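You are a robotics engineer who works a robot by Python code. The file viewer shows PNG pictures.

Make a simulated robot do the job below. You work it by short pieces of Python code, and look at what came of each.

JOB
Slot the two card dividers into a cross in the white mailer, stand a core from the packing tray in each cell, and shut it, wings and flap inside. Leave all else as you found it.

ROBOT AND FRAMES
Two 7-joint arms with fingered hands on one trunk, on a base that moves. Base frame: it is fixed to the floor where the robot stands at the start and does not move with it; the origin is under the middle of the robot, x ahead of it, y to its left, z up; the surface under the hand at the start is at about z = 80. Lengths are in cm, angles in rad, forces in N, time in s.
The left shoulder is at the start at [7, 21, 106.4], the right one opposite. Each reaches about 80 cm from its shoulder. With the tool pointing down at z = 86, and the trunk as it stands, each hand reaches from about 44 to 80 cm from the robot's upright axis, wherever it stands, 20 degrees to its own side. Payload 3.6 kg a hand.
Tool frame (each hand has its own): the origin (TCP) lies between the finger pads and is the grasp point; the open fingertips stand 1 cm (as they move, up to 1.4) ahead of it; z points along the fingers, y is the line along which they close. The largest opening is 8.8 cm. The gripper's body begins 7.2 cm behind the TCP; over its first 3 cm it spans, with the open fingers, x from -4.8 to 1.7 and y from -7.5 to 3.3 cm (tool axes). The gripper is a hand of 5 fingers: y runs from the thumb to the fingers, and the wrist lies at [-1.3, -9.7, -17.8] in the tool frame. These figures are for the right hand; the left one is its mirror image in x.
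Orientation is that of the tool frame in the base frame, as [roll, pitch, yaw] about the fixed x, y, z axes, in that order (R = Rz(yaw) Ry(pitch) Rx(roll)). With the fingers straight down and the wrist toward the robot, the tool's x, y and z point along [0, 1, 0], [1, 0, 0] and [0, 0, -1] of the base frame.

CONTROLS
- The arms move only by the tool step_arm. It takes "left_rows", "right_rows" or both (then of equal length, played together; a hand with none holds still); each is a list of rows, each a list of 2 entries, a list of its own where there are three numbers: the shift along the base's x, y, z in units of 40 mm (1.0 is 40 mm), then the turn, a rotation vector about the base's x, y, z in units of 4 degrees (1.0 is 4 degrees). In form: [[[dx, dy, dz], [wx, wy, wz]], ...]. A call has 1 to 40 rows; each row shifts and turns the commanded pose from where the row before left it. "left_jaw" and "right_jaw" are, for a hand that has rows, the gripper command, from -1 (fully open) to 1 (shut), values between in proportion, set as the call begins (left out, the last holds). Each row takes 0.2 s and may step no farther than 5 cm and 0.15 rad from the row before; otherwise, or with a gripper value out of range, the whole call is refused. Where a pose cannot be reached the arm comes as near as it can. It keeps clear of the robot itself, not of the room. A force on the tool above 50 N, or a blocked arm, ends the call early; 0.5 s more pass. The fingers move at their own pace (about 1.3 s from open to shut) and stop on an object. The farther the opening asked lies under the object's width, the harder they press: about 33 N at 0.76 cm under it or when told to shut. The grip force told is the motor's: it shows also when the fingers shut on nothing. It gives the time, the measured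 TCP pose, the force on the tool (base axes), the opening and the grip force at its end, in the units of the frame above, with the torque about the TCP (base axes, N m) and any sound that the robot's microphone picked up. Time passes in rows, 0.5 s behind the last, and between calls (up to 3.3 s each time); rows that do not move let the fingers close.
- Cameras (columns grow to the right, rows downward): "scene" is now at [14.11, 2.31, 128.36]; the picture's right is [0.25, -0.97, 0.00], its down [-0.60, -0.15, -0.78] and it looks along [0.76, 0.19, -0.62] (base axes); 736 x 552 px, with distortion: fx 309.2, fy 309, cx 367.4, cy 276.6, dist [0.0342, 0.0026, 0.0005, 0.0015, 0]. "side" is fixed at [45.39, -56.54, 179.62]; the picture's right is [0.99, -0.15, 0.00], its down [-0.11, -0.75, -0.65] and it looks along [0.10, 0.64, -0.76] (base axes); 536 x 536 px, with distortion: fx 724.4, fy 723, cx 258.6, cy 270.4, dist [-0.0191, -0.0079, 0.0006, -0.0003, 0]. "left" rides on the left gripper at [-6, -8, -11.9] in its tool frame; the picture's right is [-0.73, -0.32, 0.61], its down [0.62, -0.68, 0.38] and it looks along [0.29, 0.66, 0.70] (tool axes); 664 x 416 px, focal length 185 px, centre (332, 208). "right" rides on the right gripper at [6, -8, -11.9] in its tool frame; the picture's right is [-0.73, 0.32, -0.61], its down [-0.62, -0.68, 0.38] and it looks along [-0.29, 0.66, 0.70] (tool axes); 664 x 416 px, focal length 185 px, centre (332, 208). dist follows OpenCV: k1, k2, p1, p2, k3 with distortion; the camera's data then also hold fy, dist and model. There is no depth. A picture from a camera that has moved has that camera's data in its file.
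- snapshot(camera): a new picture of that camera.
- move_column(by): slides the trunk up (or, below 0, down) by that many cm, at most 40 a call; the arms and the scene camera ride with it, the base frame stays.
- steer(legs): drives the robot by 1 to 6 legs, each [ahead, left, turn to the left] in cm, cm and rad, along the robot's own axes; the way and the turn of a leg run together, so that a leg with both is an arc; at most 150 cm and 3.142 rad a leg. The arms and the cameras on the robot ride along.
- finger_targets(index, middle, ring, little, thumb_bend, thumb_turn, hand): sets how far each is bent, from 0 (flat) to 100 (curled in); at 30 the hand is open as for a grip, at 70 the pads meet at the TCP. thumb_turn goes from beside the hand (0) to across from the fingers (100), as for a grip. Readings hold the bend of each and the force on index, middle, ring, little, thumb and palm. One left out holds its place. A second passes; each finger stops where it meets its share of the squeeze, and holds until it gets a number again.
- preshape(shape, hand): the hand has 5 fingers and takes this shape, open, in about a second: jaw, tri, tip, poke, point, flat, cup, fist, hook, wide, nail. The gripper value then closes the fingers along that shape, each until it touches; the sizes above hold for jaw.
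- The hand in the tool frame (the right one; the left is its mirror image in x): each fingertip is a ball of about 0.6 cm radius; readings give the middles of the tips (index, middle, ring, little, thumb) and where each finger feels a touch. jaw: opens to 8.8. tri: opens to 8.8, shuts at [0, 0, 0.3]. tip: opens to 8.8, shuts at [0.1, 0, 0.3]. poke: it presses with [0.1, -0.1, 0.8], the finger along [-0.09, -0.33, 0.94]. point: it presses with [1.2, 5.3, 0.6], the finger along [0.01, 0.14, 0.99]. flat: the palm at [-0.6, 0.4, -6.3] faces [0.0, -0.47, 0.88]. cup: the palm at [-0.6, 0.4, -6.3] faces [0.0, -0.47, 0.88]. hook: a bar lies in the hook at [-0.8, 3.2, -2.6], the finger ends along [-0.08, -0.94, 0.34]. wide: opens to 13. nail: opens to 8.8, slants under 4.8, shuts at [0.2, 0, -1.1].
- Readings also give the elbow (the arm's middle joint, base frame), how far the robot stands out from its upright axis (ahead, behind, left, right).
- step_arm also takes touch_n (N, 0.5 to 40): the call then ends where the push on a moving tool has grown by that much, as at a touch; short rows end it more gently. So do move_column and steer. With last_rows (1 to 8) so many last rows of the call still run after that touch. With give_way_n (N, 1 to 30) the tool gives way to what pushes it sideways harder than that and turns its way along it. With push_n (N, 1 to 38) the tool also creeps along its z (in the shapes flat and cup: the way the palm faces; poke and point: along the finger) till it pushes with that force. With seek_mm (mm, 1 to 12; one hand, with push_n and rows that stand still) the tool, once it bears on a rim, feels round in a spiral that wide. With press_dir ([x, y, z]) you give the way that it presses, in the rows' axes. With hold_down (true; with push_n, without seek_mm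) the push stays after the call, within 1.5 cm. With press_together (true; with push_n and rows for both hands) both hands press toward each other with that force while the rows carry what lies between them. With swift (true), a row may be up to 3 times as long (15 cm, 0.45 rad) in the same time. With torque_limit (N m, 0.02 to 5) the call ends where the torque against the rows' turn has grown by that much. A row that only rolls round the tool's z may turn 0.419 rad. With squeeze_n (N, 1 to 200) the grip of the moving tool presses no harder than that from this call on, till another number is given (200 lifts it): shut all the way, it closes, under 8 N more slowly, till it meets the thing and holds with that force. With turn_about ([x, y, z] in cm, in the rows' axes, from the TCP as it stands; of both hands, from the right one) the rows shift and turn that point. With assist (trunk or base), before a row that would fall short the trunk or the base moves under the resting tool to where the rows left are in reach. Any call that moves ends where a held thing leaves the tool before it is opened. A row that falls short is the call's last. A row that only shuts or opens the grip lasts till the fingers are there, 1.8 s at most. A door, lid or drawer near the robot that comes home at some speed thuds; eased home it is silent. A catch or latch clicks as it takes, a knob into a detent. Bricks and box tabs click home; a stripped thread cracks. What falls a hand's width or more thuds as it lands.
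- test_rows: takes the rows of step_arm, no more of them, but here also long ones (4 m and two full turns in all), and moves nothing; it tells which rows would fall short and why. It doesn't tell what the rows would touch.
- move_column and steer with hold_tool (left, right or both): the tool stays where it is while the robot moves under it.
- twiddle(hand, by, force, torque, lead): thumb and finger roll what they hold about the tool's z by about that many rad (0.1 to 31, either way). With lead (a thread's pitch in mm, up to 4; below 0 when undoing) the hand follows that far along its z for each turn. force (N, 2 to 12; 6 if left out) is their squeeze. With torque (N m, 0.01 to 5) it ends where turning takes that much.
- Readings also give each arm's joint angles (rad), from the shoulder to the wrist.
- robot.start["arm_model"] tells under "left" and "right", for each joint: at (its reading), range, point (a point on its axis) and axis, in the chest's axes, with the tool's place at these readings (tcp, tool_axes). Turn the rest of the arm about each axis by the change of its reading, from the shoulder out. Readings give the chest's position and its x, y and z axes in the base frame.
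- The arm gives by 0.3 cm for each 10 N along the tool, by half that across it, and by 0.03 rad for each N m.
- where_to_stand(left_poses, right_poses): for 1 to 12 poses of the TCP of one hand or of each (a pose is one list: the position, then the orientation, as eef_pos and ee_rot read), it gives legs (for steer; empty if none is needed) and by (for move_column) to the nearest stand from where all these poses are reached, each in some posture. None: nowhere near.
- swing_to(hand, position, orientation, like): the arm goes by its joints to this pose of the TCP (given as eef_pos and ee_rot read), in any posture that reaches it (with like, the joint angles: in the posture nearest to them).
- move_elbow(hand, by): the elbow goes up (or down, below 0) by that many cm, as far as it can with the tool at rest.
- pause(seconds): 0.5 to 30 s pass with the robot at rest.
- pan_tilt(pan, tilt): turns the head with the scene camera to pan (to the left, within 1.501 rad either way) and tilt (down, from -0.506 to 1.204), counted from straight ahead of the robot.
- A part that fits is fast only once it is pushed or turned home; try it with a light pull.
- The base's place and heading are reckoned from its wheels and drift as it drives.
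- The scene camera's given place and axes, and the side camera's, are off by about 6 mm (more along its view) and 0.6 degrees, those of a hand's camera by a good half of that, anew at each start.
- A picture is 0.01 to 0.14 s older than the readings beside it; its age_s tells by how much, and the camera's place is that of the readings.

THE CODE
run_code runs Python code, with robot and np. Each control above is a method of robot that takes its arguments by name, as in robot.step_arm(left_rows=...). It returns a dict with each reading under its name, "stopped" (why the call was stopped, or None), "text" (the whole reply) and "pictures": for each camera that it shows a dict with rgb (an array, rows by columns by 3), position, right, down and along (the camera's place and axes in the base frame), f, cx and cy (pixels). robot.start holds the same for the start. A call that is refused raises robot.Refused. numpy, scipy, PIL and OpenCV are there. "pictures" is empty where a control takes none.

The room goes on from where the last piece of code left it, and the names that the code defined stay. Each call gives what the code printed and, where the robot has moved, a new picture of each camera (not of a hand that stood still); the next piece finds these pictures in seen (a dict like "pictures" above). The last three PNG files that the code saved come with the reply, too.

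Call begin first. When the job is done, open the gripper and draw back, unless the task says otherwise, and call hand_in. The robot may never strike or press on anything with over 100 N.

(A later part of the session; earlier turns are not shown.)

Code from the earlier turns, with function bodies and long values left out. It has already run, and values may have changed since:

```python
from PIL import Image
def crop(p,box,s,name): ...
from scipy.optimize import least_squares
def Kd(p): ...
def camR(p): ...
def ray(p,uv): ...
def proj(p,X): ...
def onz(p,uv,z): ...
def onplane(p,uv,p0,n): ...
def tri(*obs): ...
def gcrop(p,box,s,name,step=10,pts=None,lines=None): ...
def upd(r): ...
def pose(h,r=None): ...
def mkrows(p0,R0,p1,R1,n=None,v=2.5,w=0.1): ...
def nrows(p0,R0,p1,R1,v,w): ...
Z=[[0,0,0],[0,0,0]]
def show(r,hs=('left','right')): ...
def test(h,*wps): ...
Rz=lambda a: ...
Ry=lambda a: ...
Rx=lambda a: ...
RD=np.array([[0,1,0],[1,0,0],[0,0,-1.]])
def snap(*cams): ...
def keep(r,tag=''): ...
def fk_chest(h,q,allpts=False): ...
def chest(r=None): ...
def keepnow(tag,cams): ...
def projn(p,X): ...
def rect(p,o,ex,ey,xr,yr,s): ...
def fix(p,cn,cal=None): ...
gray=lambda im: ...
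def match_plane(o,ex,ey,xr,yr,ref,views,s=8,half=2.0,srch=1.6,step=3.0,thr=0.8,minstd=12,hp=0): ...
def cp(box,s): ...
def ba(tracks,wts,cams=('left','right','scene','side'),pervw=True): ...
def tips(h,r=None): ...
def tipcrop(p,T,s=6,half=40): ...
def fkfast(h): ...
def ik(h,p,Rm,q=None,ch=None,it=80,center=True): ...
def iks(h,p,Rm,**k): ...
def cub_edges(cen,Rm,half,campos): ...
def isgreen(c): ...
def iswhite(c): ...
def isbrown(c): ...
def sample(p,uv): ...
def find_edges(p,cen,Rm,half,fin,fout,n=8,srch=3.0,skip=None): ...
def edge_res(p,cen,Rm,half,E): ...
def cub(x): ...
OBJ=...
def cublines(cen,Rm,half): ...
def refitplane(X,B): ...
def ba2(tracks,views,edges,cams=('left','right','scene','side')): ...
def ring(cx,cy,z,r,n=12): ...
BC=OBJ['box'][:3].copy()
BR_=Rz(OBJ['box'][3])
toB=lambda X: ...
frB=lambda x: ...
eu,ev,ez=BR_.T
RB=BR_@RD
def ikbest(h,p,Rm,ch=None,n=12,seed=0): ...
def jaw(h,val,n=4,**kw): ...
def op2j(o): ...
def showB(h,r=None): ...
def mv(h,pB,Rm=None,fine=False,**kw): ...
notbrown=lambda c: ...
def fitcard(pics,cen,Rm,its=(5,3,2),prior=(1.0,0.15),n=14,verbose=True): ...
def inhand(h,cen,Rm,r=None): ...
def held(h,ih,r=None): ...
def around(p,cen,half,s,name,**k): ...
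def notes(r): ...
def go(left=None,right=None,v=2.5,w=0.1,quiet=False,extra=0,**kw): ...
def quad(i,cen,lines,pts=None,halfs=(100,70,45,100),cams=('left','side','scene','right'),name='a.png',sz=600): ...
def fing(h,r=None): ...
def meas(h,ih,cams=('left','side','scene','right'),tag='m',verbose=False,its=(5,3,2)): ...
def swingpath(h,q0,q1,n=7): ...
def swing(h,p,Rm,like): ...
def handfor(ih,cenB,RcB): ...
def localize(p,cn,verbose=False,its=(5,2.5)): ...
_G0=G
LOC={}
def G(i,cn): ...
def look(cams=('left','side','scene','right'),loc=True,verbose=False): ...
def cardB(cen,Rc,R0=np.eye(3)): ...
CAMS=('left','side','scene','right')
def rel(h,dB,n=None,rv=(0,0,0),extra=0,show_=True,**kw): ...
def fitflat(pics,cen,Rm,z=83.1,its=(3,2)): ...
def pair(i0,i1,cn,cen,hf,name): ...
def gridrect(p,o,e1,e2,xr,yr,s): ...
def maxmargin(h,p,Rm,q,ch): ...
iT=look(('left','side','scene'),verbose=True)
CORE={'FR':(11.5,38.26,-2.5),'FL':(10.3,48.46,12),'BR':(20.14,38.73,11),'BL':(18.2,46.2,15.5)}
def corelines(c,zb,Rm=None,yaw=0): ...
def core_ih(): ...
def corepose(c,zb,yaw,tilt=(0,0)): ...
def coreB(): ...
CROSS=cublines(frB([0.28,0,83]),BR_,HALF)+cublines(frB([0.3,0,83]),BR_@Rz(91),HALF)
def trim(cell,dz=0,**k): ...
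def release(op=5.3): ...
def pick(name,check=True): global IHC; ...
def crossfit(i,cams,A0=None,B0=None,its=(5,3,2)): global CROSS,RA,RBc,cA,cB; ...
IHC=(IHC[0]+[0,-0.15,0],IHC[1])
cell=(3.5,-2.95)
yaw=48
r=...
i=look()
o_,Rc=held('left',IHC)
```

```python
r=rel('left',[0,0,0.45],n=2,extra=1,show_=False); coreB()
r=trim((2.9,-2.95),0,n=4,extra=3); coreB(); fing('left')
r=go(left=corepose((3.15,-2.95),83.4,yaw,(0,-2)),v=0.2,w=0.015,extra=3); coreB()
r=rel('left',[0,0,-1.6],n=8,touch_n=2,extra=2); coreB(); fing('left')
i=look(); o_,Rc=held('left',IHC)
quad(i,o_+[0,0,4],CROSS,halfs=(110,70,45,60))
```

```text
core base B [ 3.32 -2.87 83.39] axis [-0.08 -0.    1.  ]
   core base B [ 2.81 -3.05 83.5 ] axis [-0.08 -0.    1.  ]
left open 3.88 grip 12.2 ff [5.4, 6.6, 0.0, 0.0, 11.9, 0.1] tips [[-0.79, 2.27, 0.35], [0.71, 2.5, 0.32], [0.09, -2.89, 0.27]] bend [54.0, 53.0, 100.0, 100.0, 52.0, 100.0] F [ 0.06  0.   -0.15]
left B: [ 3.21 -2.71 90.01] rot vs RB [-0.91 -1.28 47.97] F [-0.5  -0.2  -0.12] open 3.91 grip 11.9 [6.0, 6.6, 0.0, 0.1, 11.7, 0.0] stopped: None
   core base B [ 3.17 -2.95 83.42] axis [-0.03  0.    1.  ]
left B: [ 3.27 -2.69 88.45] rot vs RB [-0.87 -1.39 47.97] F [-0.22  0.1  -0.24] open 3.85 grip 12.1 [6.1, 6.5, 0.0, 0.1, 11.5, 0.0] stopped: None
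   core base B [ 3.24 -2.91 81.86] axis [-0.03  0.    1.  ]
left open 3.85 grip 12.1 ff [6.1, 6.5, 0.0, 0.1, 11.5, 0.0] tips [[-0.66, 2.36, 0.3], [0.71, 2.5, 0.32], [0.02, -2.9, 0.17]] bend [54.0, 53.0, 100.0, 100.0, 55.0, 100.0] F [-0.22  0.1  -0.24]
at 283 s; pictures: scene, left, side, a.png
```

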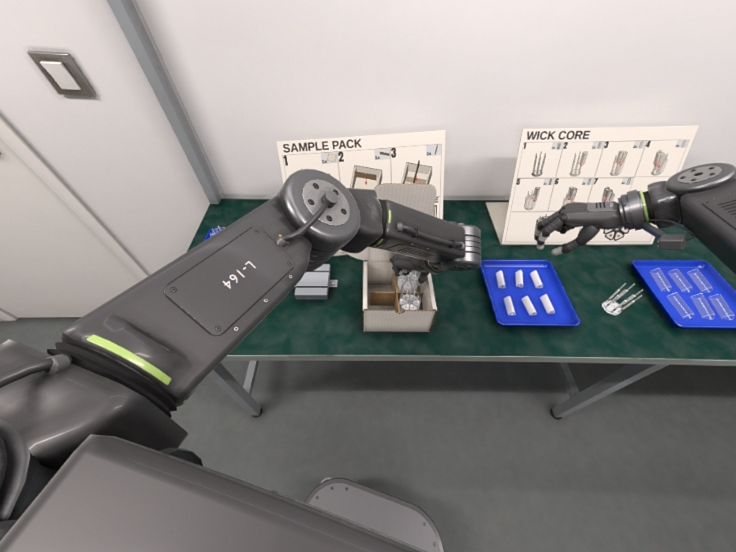

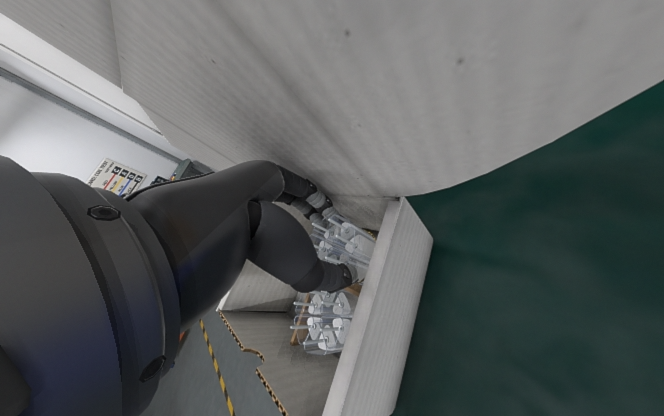

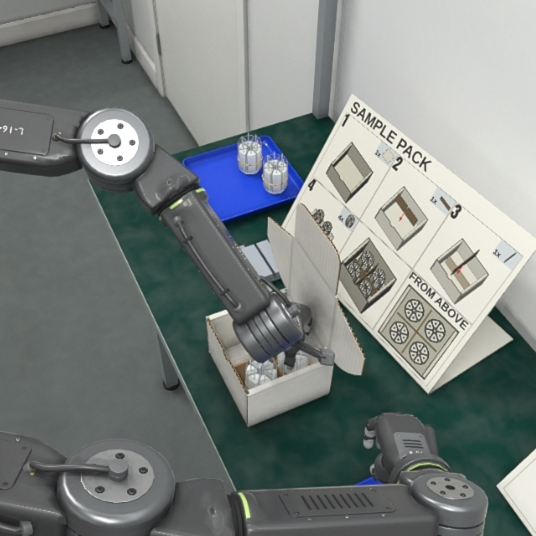

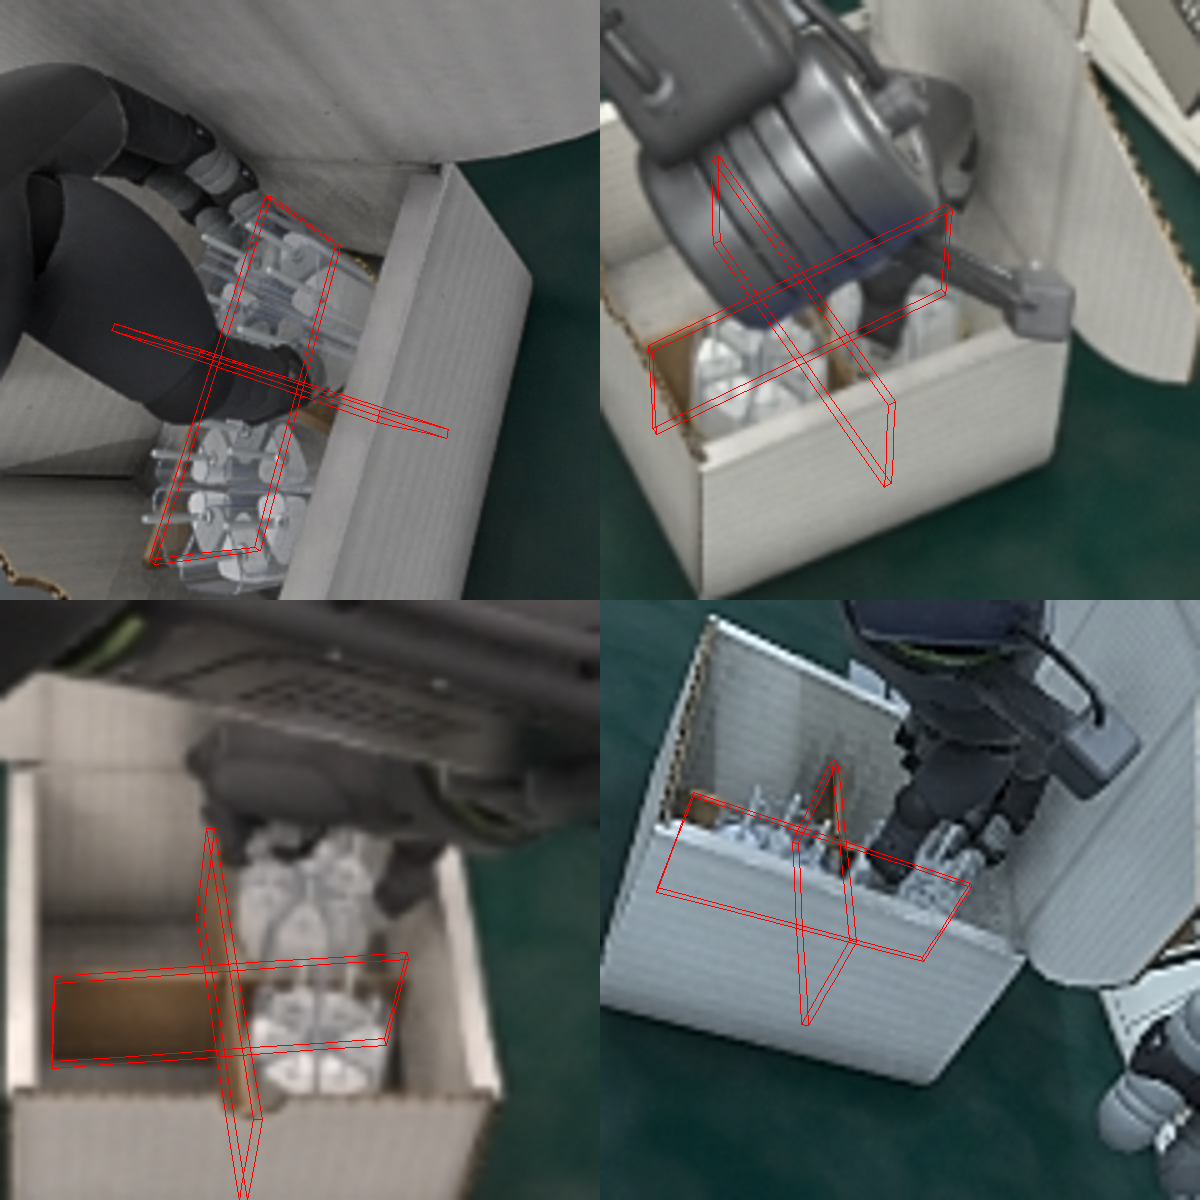

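```python
r=trim((3.0,-2.92),-0.3,n=2,extra=2); coreB()
o_,_=held('left',IHC); r=rel('left',[0,0,80.45-o_[2]],n=8,touch_n=2,extra=2); coreB(); fing('left')
def release2(op=5.0,shift=(0,0,0)):
    d=BR_@np.array(shift,float)
    r=upd(robot.step_arm(left_rows=[[(d/2/4).tolist(),[0,0,0]]]*2+[Z]*3,left_jaw=op2j(op))); fing('left')
    r=rel('left',[0,0,2.4],n=6,touch_n=3,show_=False)
    if r['stopped']: print(r['stopped'])
    return r
if not r['stopped']:
    r=release2(5.05)
    if not r['stopped']:
        r=rel('left',[-0.6,0,2],n=3); r=rel('left',[-3,0,6],n=5)
        r=mv('left',[-4,16,98],RB,extra=2); print(r['left_joint angles'])
i=look(); quad(i,frB([0,0,85]),CROSS,halfs=(90,70,45,60))
```

```text
core base B [ 2.98 -2.96 81.51] axis [-0.03  0.    1.  ]
left B: [ 3.07 -2.81 87.18] rot vs RB [-0.91 -1.28 47.97] F [ 0.5   0.05 -0.41] open 3.91 grip 12.1 [4.8, 6.6, 0.1, 0.0, 11.9, 0.0] stopped: None
   core base B [ 3.03 -3.04 80.59] axis [-0.03  0.    1.  ]
left open 3.91 grip 12.1 ff [4.8, 6.6, 0.1, 0.0, 11.9, 0.0] tips [[-0.74, 2.32, 0.28], [0.77, 2.47, 0.23], [-0.04, -2.91, 0.12]] bend [54.0, 53.0, 100.0, 100.0, 54.0, 100.0] F [ 0.5   0.05 -0.41]
left open 5.01 grip 0.0 ff [0.7, 0.0, 0.1, 0.0, 0.0, 0.1] tips [[-0.86, 3.01, 0.11], [0.77, 3.0, 0.29], [0.03, -3.44, 0.19]] bend [49.0, 48.0, 100.0, 100.0, 46.0, 99.0] F [-0.36 -0.16 -0.26]
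left B: [ 2.61 -2.67 91.48] rot vs RB [-0.91 -1.28 47.97] F [ 0.41 -0.02 -0.1 ] open 5.02 grip 0.1 [0.0, 0.0, 0.0, 0.1, 0.0, 0.0] stopped: None
left B: [-0.63 -2.71 97.47] rot vs RB [-0.97 -1.44 47.97] F [-0.95 -0.03  0.1 ] open 5.02 grip 0.1 [0.0, 0.0, 0.0, 0.0, 0.1, 0.1] stopped: None
left B: [-3.79 16.06 98.1 ] rot vs RB [0.06 0.21 0.18] F [-0.16  0.1   0.48] open 5.02 grip 0.1 [0.1, 0.0, 0.1, 0.0, 0.1, 0.0] stopped: None
[2.002, 0.808, -2.447, 2.22, 0.742, -1.11, 1.997]
at 295 s; pictures: scene, left, side, a.png
```

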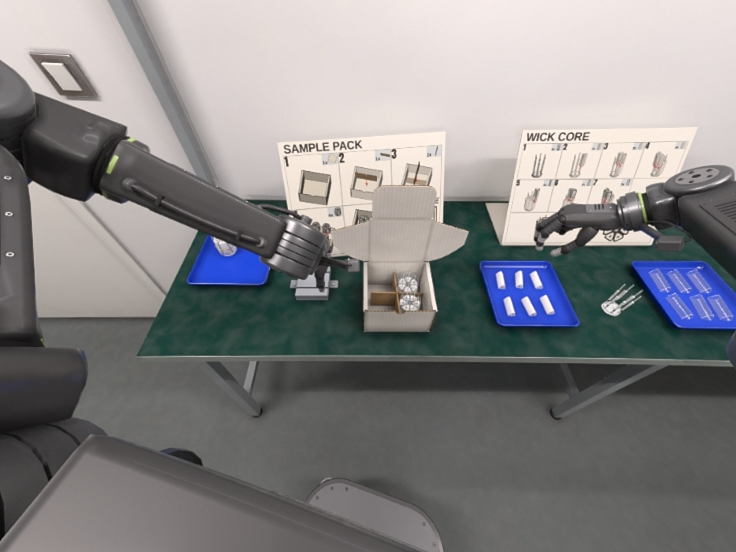

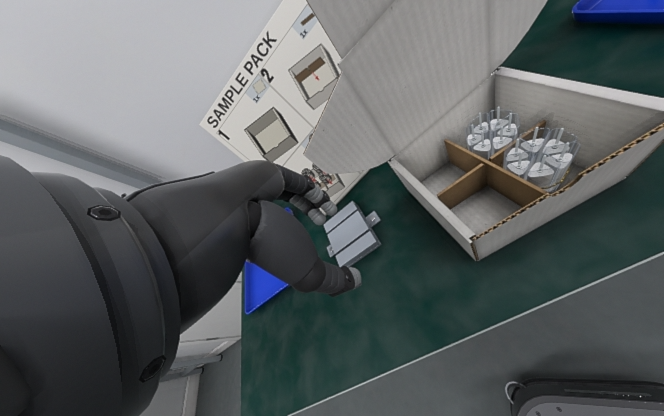

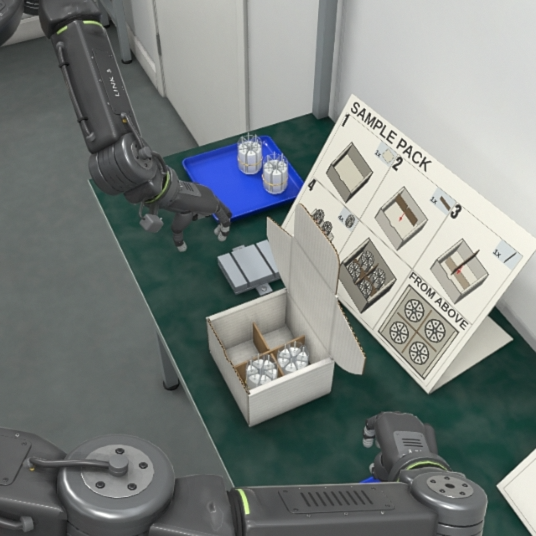

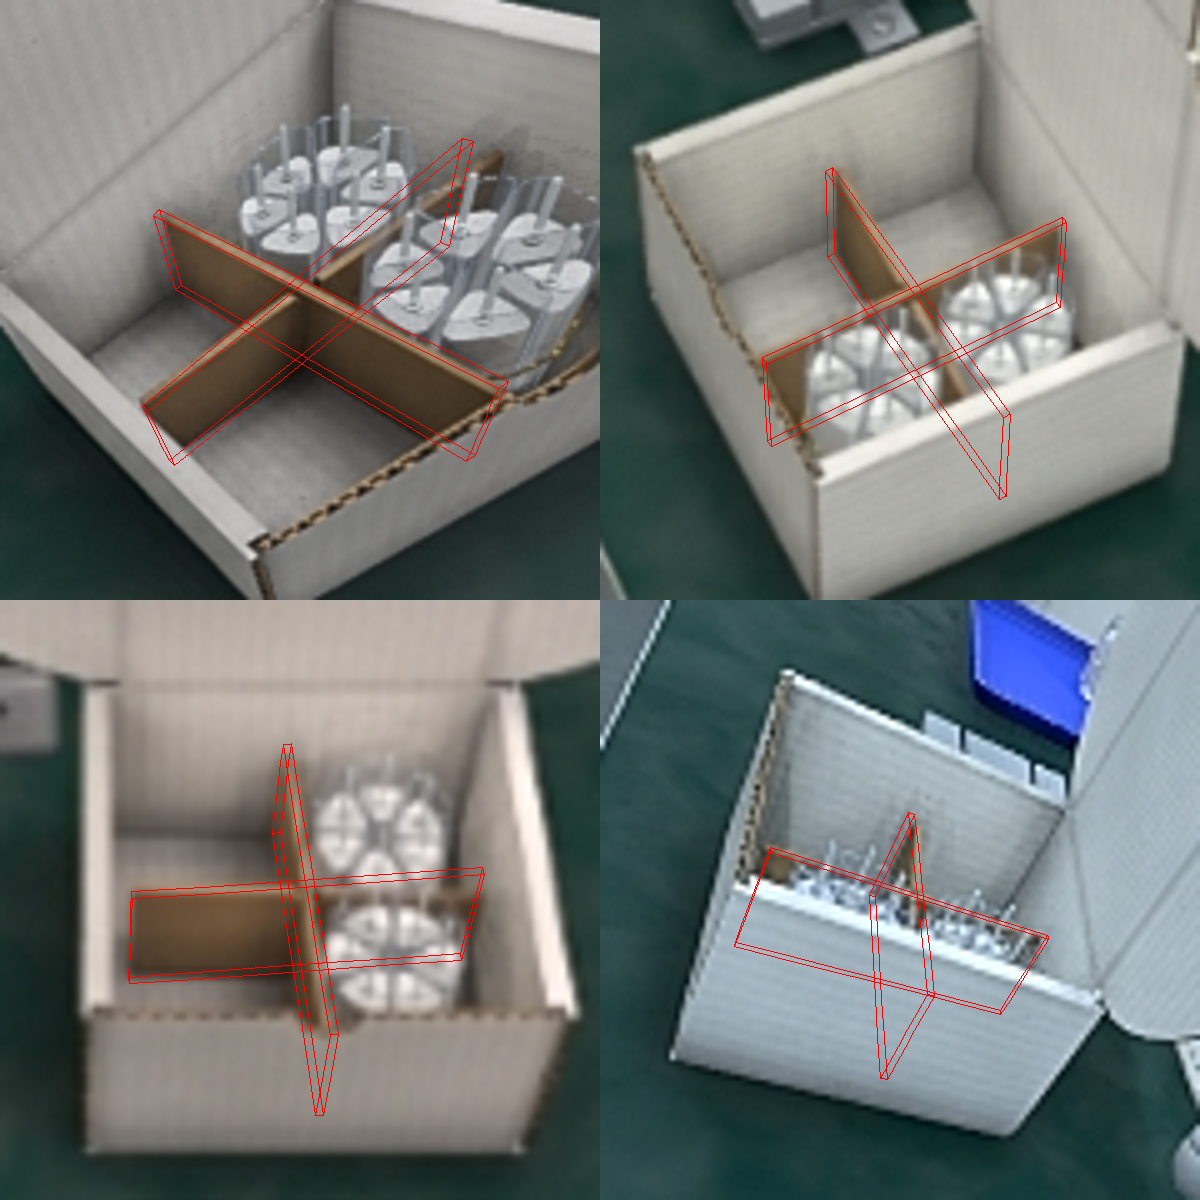

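```python
BOX0=OBJ['box'].copy(); SIDE_REF=np.zeros(6)
def boxfit(i,cams=('side',),its=(5,3,2),upd_frame=True):
    global BC,BR_,RB,eu,ev,ez
    x=OBJ['box'].copy(); idx=[0,1,3]
    def mk(y): z=x.copy(); z[idx]=y; return cub(z)
    y=x[idx].copy(); pics=[_G0(i,c_) for c_ in cams]
    for sr in its:
        Es=[(p,find_edges(p,*mk(y),iswhite,isgreen,n=16,skip=lambda l:l[0]>0.99 and l[2]>0.99,srch=sr)) for p in pics]; Es=[e for e in Es if e[1]]
        s=least_squares(lambda y:np.concatenate([edge_res(p,*mk(y),E)*3 for p,E in Es]),y,loss='cauchy'); y=s.x
    print('  box n',[len(e[1]) for e in Es],'med %.2f'%(np.median(np.abs(s.fun))/3),'moved (B0 axes)',Rz(BOX0[3]).T[:2,:2]@(y[:2]-BOX0[:2]),'yaw %.2f'%(y[2]-BOX0[3]))
    if upd_frame:
        OBJ['box'][idx]=y; BC=np.array([y[0],y[1],0]); BR_=Rz(y[2]); RB=BR_@RD; eu,ev,ez=BR_.T
    return y
BC0,BR0=BC.copy(),BR_.copy()
boxfit(iT,upd_frame=False); boxfit(i)
for cn in CAMS: LOC[(i,cn)]=localize(_G0(i,cn),cn,True)
cA=frB([0.1,0,83]); cB=frB([0.1,0,83])
crossfit(i,CAMS,BR_,BR_@Rz(92),its=(4,3,2))
quad(i,frB([0,0,85]),CROSS,halfs=(90,70,45,60))
Image.fromarray(pair(iT,i,'side',frB([3,0,96]),125,0)).save('b.png')
```

```text
box n [42] med 0.06 moved (B0 axes) [ 0.02 -0.04] yaw 0.22
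  box n [76] med 0.06 moved (B0 axes) [0.21 0.  ] yaw 0.42
   loc left 60 [ 0.02 -0.05 -0.04] [-0.18  0.02  0.08] med 0.13575017689066435
   loc side 67 [ 0. -0. -0.] [0. 0. 0.] med 0.06076137514603212
   loc scene 53 [0.01 0.   0.03] [-0.    0.04  0.01] med 0.232596706509458
   loc right 62 [ 0.04  0.12 -0.08] [-0.25  0.02  0.18] med 0.09438516037682329
  flat n [21, 22, 31, 5] med 0.1664878343179933
  card B [ 0.11 -0.14 83.  ] rot [ 0.    0.   -0.88]
  flat n [32, 13, 27, 2] med 0.4772597421940725
  card B [ 0.15 -0.08 83.  ] rot [0.   0.   2.65]
at 295 s; pictures: a.png, b.png
```

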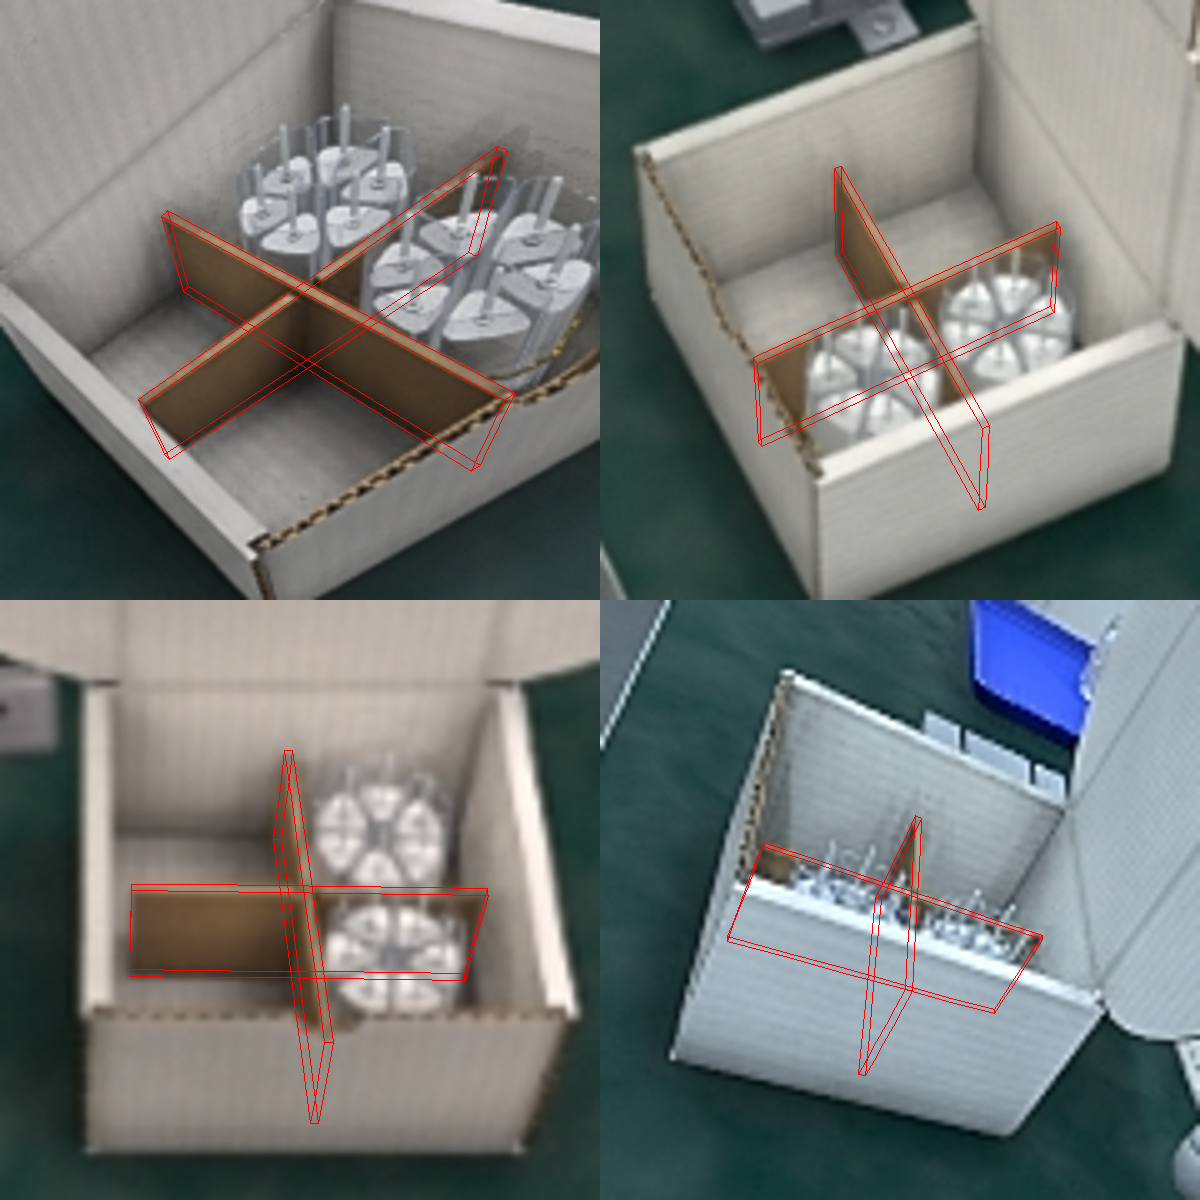

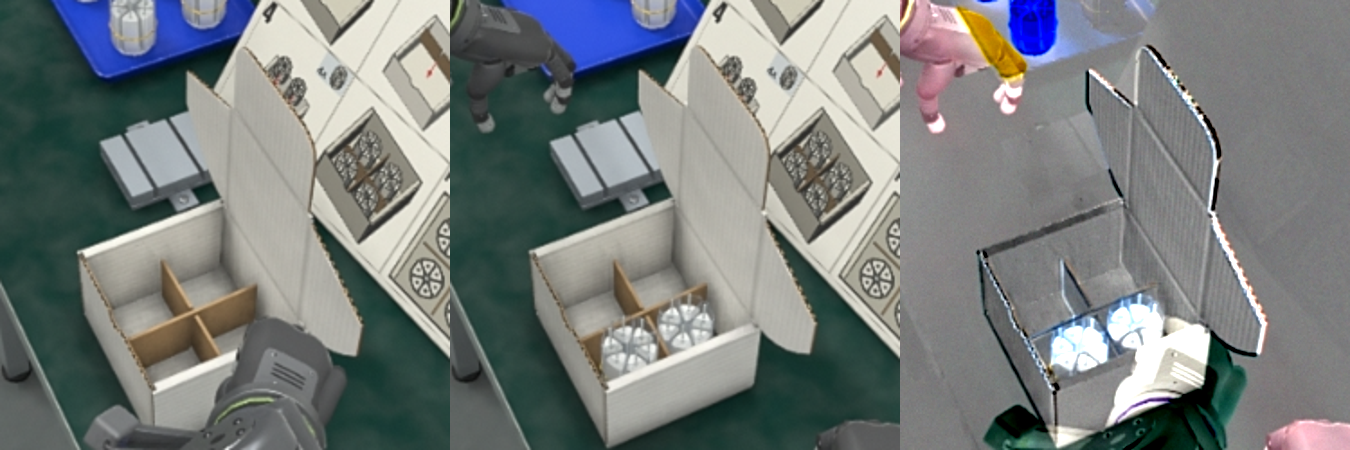

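```python
for k in CORE:
    X=np.array([CORE[k][0],CORE[k][1],0])@BR0.T+BC0; b_=toB(X); CORE[k]=(b_[0],b_[1],CORE[k][2]-0.4)
r=mv('left',[-2,0,96],BR_@Rz(-60)@RD)
r=mv('left',[0.3,-8,94],BR_@Rz(-88)@RD,extra=4); print(r['left_joint angles'])
iTop=i=look(('left','side'),verbose=True); print(toB(G(i,'left')['position']))
ims=[gridrect(G(i,'left'),frB([0,0,z]),-ev,eu,(-9,9),(-9,9),38) for z in(85.8,89.3)]
Image.fromarray(np.hstack(ims)).save('a.png')
```

```text
left B: [-2.18 -0.06 95.95] rot vs RB [  0.07   0.   -60.28] F [-0.38 -0.2   0.1 ] open 5.02 grip 0.1 [0.0, 0.1, 0.0, 0.1, 0.1, 0.1] stopped: None
left B: [ 0.23 -8.11 94.11] rot vs RB [ -0.16  -0.07 -87.96] F [-0.04  0.04 -0.07] open 5.02 grip 0.1 [0.0, 0.1, 0.0, 0.0, 0.0, 0.0] stopped: None
[1.482, 0.354, -1.869, 1.244, 1.932, -0.639, -0.548]
   loc left 9 [-0.07 -0.11  0.04] [ 0.05 -0.05 -0.04] med 0.08013784169839186
   loc side 65 [ 0. -0. -0.] [0. 0. 0.] med 0.066058903669665
[ -6.04  -0.36 105.28]
at 301 s; pictures: scene, left, side, a.png
```

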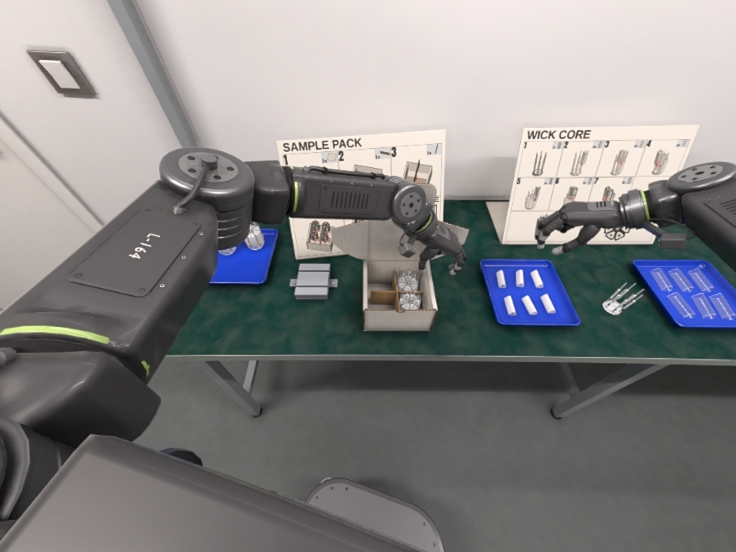

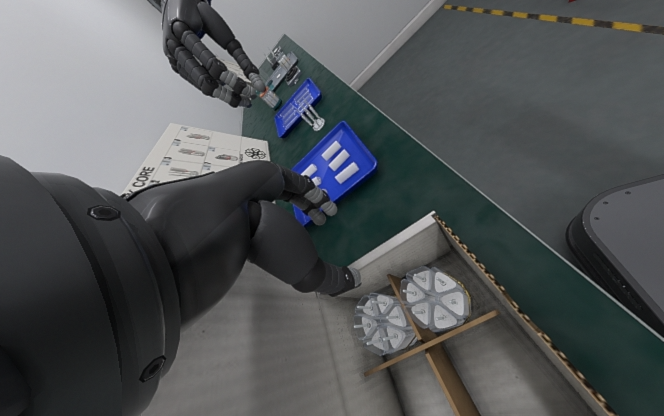

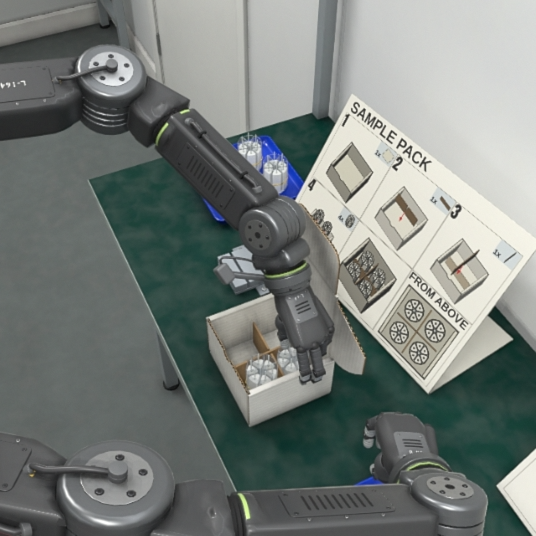

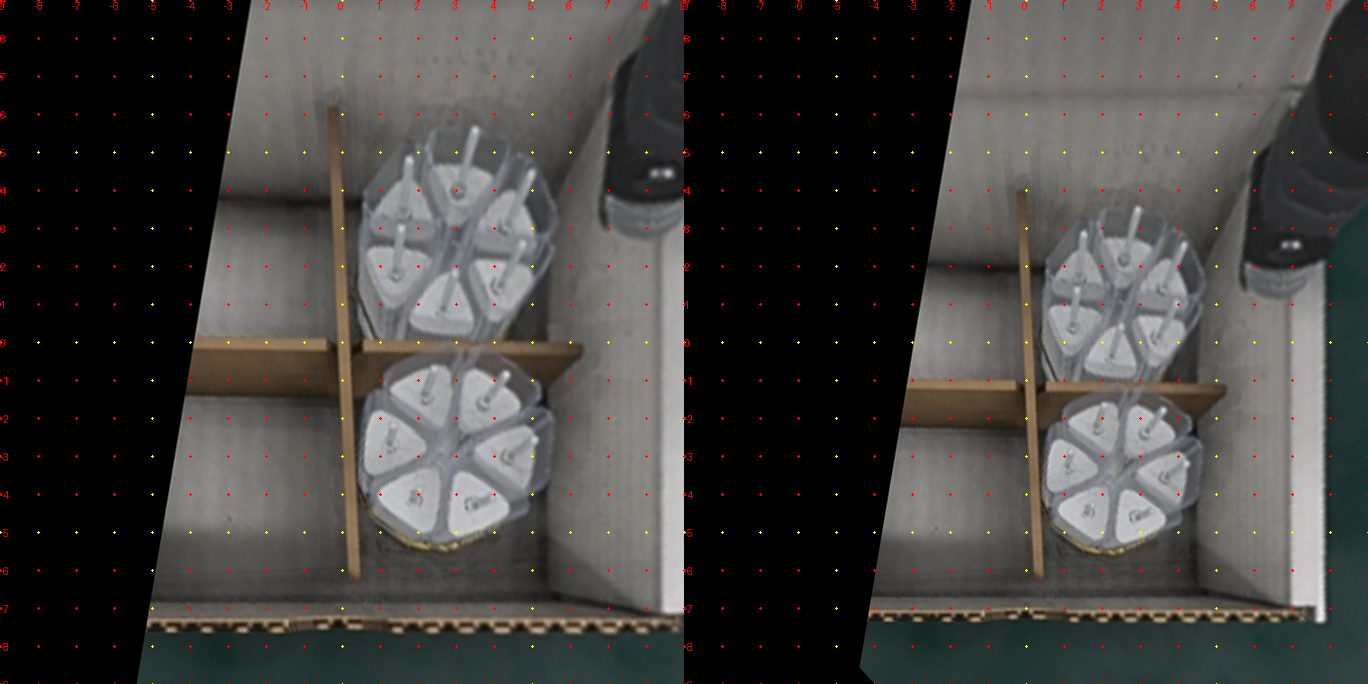

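```python
r=mv('left',[-2,2,98],BR_@Rz(-55)@RD)
pick('BR')
i=look(('left','side'),loc=False); o_,Rc=held('left',IHC)
quad(i,o_+[0,0,4],corelines(o_,0,Rc),cams=('left','side'),halfs=(70,45),sz=600)
cell=(3.4,3.3); yaw=45; tl=(3.5,-3.5)
test('left',corepose((-3,20),92,15),corepose((-1,6),91.5,40,tl),corepose(cell,89,yaw,tl),corepose(cell,80.6,yaw,tl))
```

```text
left B: [-2.01  2.19 98.04] rot vs RB [  0.02   0.03 -54.78] F [-0.63 -0.33 -0.3 ] open 5.02 grip 0.2 [0.0, 0.0, 0.0, 0.0, 0.0, 0.0] stopped: None
left B: [-3.03 19.95 98.02] rot vs RB [-0.05  0.09 -4.93] F [-0.17  0.47 -0.8 ] open 6.56 grip 0.1 [0.1, 0.0, 0.1, 0.0, 0.0, 0.0] stopped: None
left B: [20.37 38.5  95.02] rot vs RB [-0.16 -0.16 10.71] F [-0.32 -0.01 -0.2 ] open 6.56 grip 0.0 [0.0, 0.0, 0.0, 0.0, 0.0, 0.0] stopped: None
left B: [20.16 38.83 90.23] rot vs RB [ 0.23 -0.01 10.59] F [-0.36  0.03 -0.5 ] open 6.56 grip 0.0 [0.1, 0.0, 0.1, 0.1, 0.1, 0.0] stopped: None
left B: [20.09 38.56 86.83] rot vs RB [ 0.23 -0.01 10.59] F [-0.13 -0.07  0.3 ] open 6.56 grip 0.0 [0.0, 0.0, 0.0, 0.0, 0.0, 0.1] stopped: None
left open 3.92 grip 12.1 ff [5.0, 6.0, 0.0, 0.0, 11.7, 0.0] tips [[-0.69, 2.36, 0.29], [0.76, 2.58, 0.31], [-0.07, -2.77, 0.27]] bend [53.0, 52.0, 100.0, 100.0, 52.0, 100.0] F [-0.09 -0.08  0.02]
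[[-0.61, 2.07, 0.22], [0.81, 2.1, 0.32], None, None, [-0.05, -2.39, 0.34]]
left B: [20.08 38.55 97.81] rot vs RB [-0.24  0.13 10.53] F [-0.13  0.31  0.58] open 3.94 grip 11.7 [5.1, 6.1, 0.0, 0.1, 11.6, 0.0] stopped: None
left open 3.94 grip 11.7 ff [5.1, 6.1, 0.0, 0.1, 11.6, 0.0] tips [[-0.69, 2.36, 0.29], [0.76, 2.58, 0.31], [-0.07, -2.77, 0.27]] bend [53.0, 52.0, 100.0, 100.0, 52.0, 100.0] F [-0.13  0.31  0.58]
0.07499999999999998 -0.14500000000000002 [-0.02  0.13  6.45]
every row is in reach
left fingertips at the last pose, as now bent (base frame): [[59.8, 12.8, 87.0], [58.5, 13.7, 87.0], [55.7, 11.1, 92.4], [54.8, 11.4, 92.9], [56.7, 8.6, 86.5]]
at 320 s; pictures: scene, left, side, a.png
```

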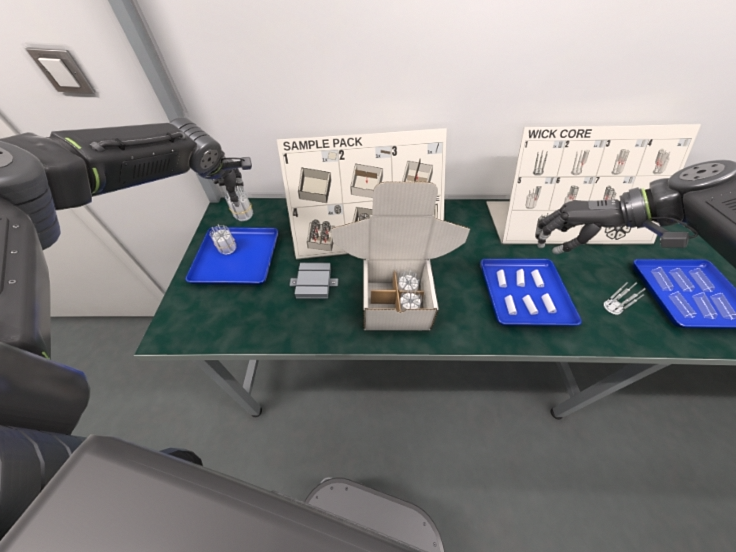

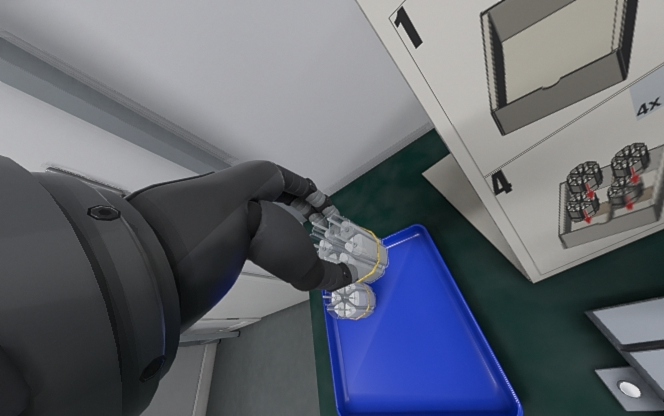

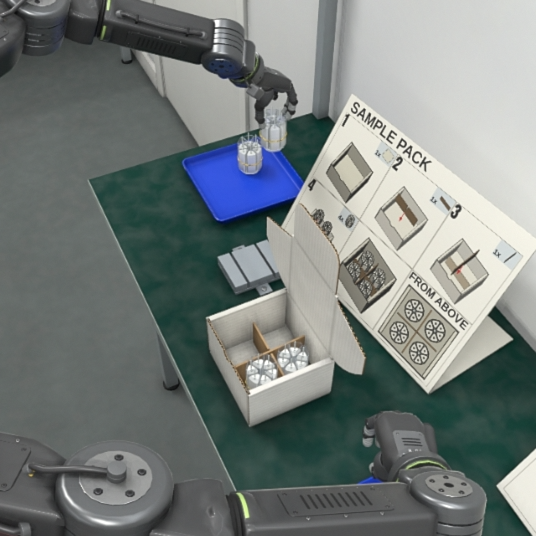

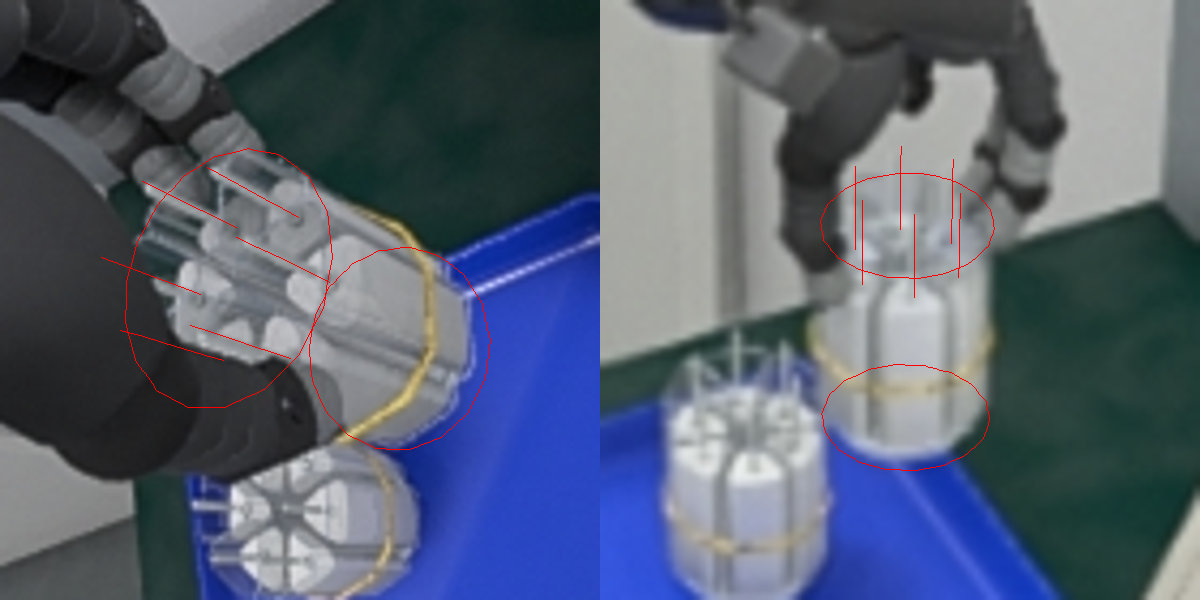

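```python
r=go(left=corepose((4,35),92,12),v=2,quiet=True)
r=go(left=corepose((-3,20),92,15),v=2,quiet=True)
r=go(left=corepose((-1,6),91.5,40,tl),v=1.5,w=0.05)
r=go(left=corepose((2.8,3.1),90.5,yaw,tl),v=1.0,w=0.05,extra=1); print(r['left_joint angles'])
if not r['off']:
    r=go(left=corepose((3.2,3.25),86.8,yaw,tl),v=0.6,touch_n=2,extra=3); coreB(); fing('left'); print(r['left_joint angles'])
i=look(); o_,Rc=held('left',IHC)
quad(i,o_+[0,0,4],corelines(o_,0,Rc)+CROSS,halfs=(110,70,45,60))
```

```text
left B: [-1.32  5.71 97.88] rot vs RB [ 2.15 -4.67 40.28] F [0.68 0.52 0.  ] open 3.82 grip 12.5 [6.2, 5.8, 0.0, 0.0, 11.9, 0.1] stopped: None
left B: [ 2.73  2.69 96.88] rot vs RB [ 2.44 -4.5  44.98] F [-0.4  -0.29 -0.9 ] open 3.82 grip 12.1 [6.1, 5.8, 0.0, 0.1, 11.8, 0.0] stopped: None
[1.806, 0.079, -2.32, 1.405, 1.417, -1.428, 2.409]
left B: [ 2.81  2.91 93.34] rot vs RB [ 2.22 -4.59 44.99] F [ 0.09  0.12 -0.44] open 3.82 grip 12.1 [6.2, 5.8, 0.0, 0.0, 11.8, 0.0] stopped: None
   core base B [ 3.03  3.28 86.9 ] axis [-0.06 -0.06  1.  ]
left open 3.82 grip 12.1 ff [6.2, 5.8, 0.0, 0.0, 11.8, 0.0] tips [[-0.81, 2.37, 0.34], [0.71, 2.55, 0.35], [-0.01, -2.92, 0.32]] bend [53.0, 52.0, 100.0, 100.0, 51.0, 100.0] F [ 0.09  0.12 -0.44]
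[1.737, 0.052, -2.365, 1.349, 1.391, -1.375, 2.431]
at 332 s; pictures: scene, left, side, a.png
```

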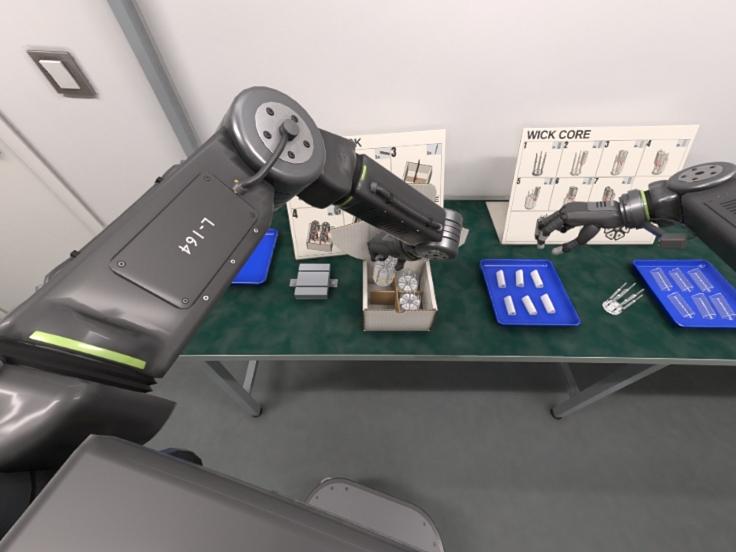

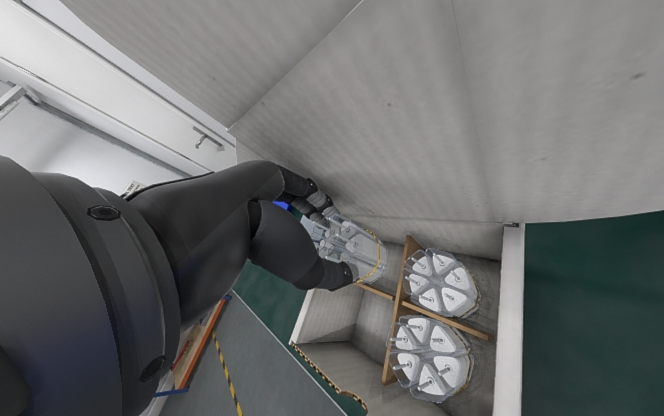

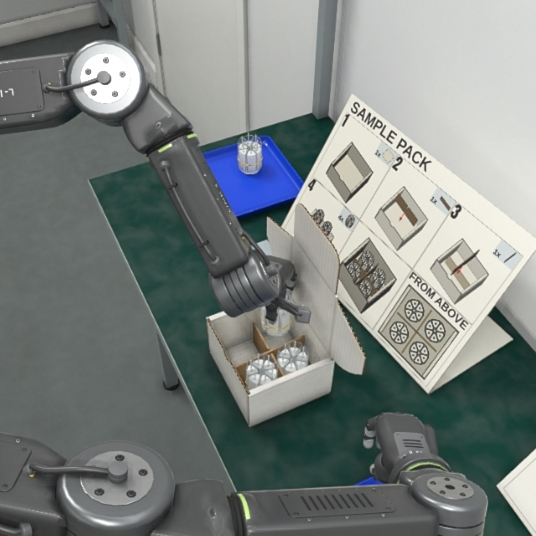

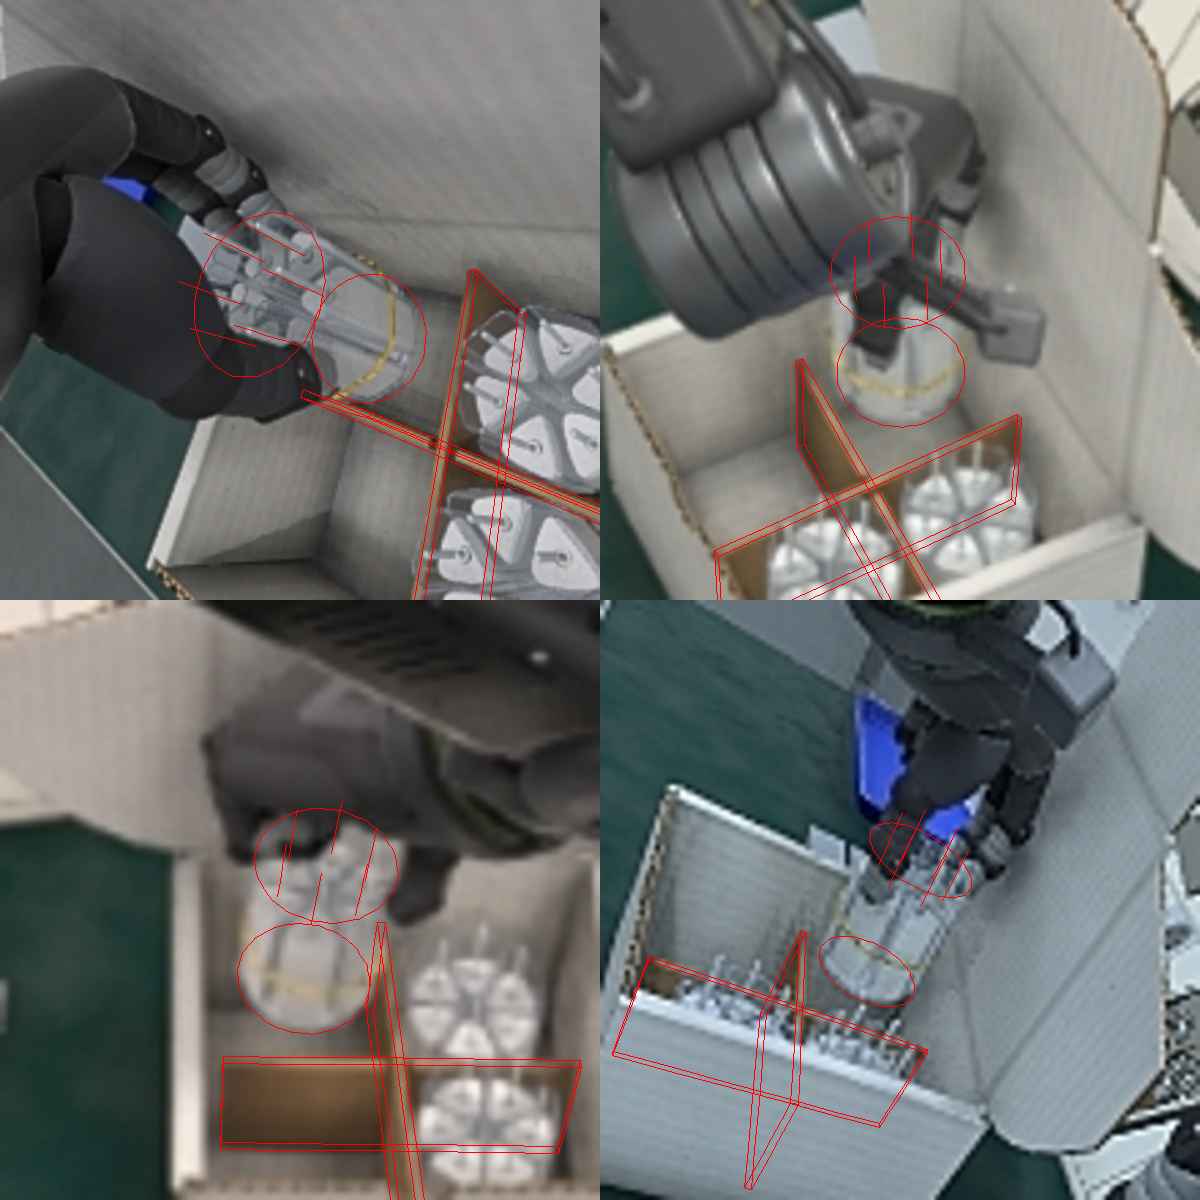

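```python
r=trim((3.25,3.27),-0.3,n=2,extra=2); coreB()
r=rel('left',[0,0,-2.8],n=8,touch_n=1.5,extra=1); coreB()
if not r['stopped']:
    r=trim((3.25,3.27),-1.5,n=6,touch_n=1.5,extra=2); coreB(); print(r['stopped'])
if not r['stopped']:
    o_,_=held('left',IHC); r=trim((3.25,3.25),80.65-o_[2],n=8,touch_n=1.5,extra=3); coreB(); fing('left'); print(r['stopped'])
i=look(); o_,Rc=held('left',IHC)
quad(i,o_+[0,0,6],CROSS,halfs=(130,70,45,60))
```

```text
core base B [ 3.18  3.13 86.63] axis [-0.06 -0.06  1.  ]
left B: [ 3.15  2.83 90.14] rot vs RB [ 2.31 -4.49 44.98] F [ 0.48 -0.46  0.2 ] open 3.82 grip 11.5 [6.2, 5.8, 0.1, 0.0, 11.8, 0.0] stopped: None
   core base B [ 3.36  3.21 83.7 ] axis [-0.06 -0.06  1.  ]
   core base B [ 3.1   3.22 82.17] axis [-0.06 -0.06  1.  ]
None
   core base B [ 3.4   3.28 80.68] axis [-0.06 -0.06  1.  ]
left open 3.82 grip 12.3 ff [6.1, 5.7, 0.1, 0.0, 11.8, 0.0] tips [[-0.81, 2.37, 0.34], [0.71, 2.55, 0.35], [-0.01, -2.92, 0.32]] bend [53.0, 52.0, 100.0, 100.0, 51.0, 100.0] F [-0.32  0.13 -0.15]
None
at 340 s; pictures: scene, left, side, a.png
```

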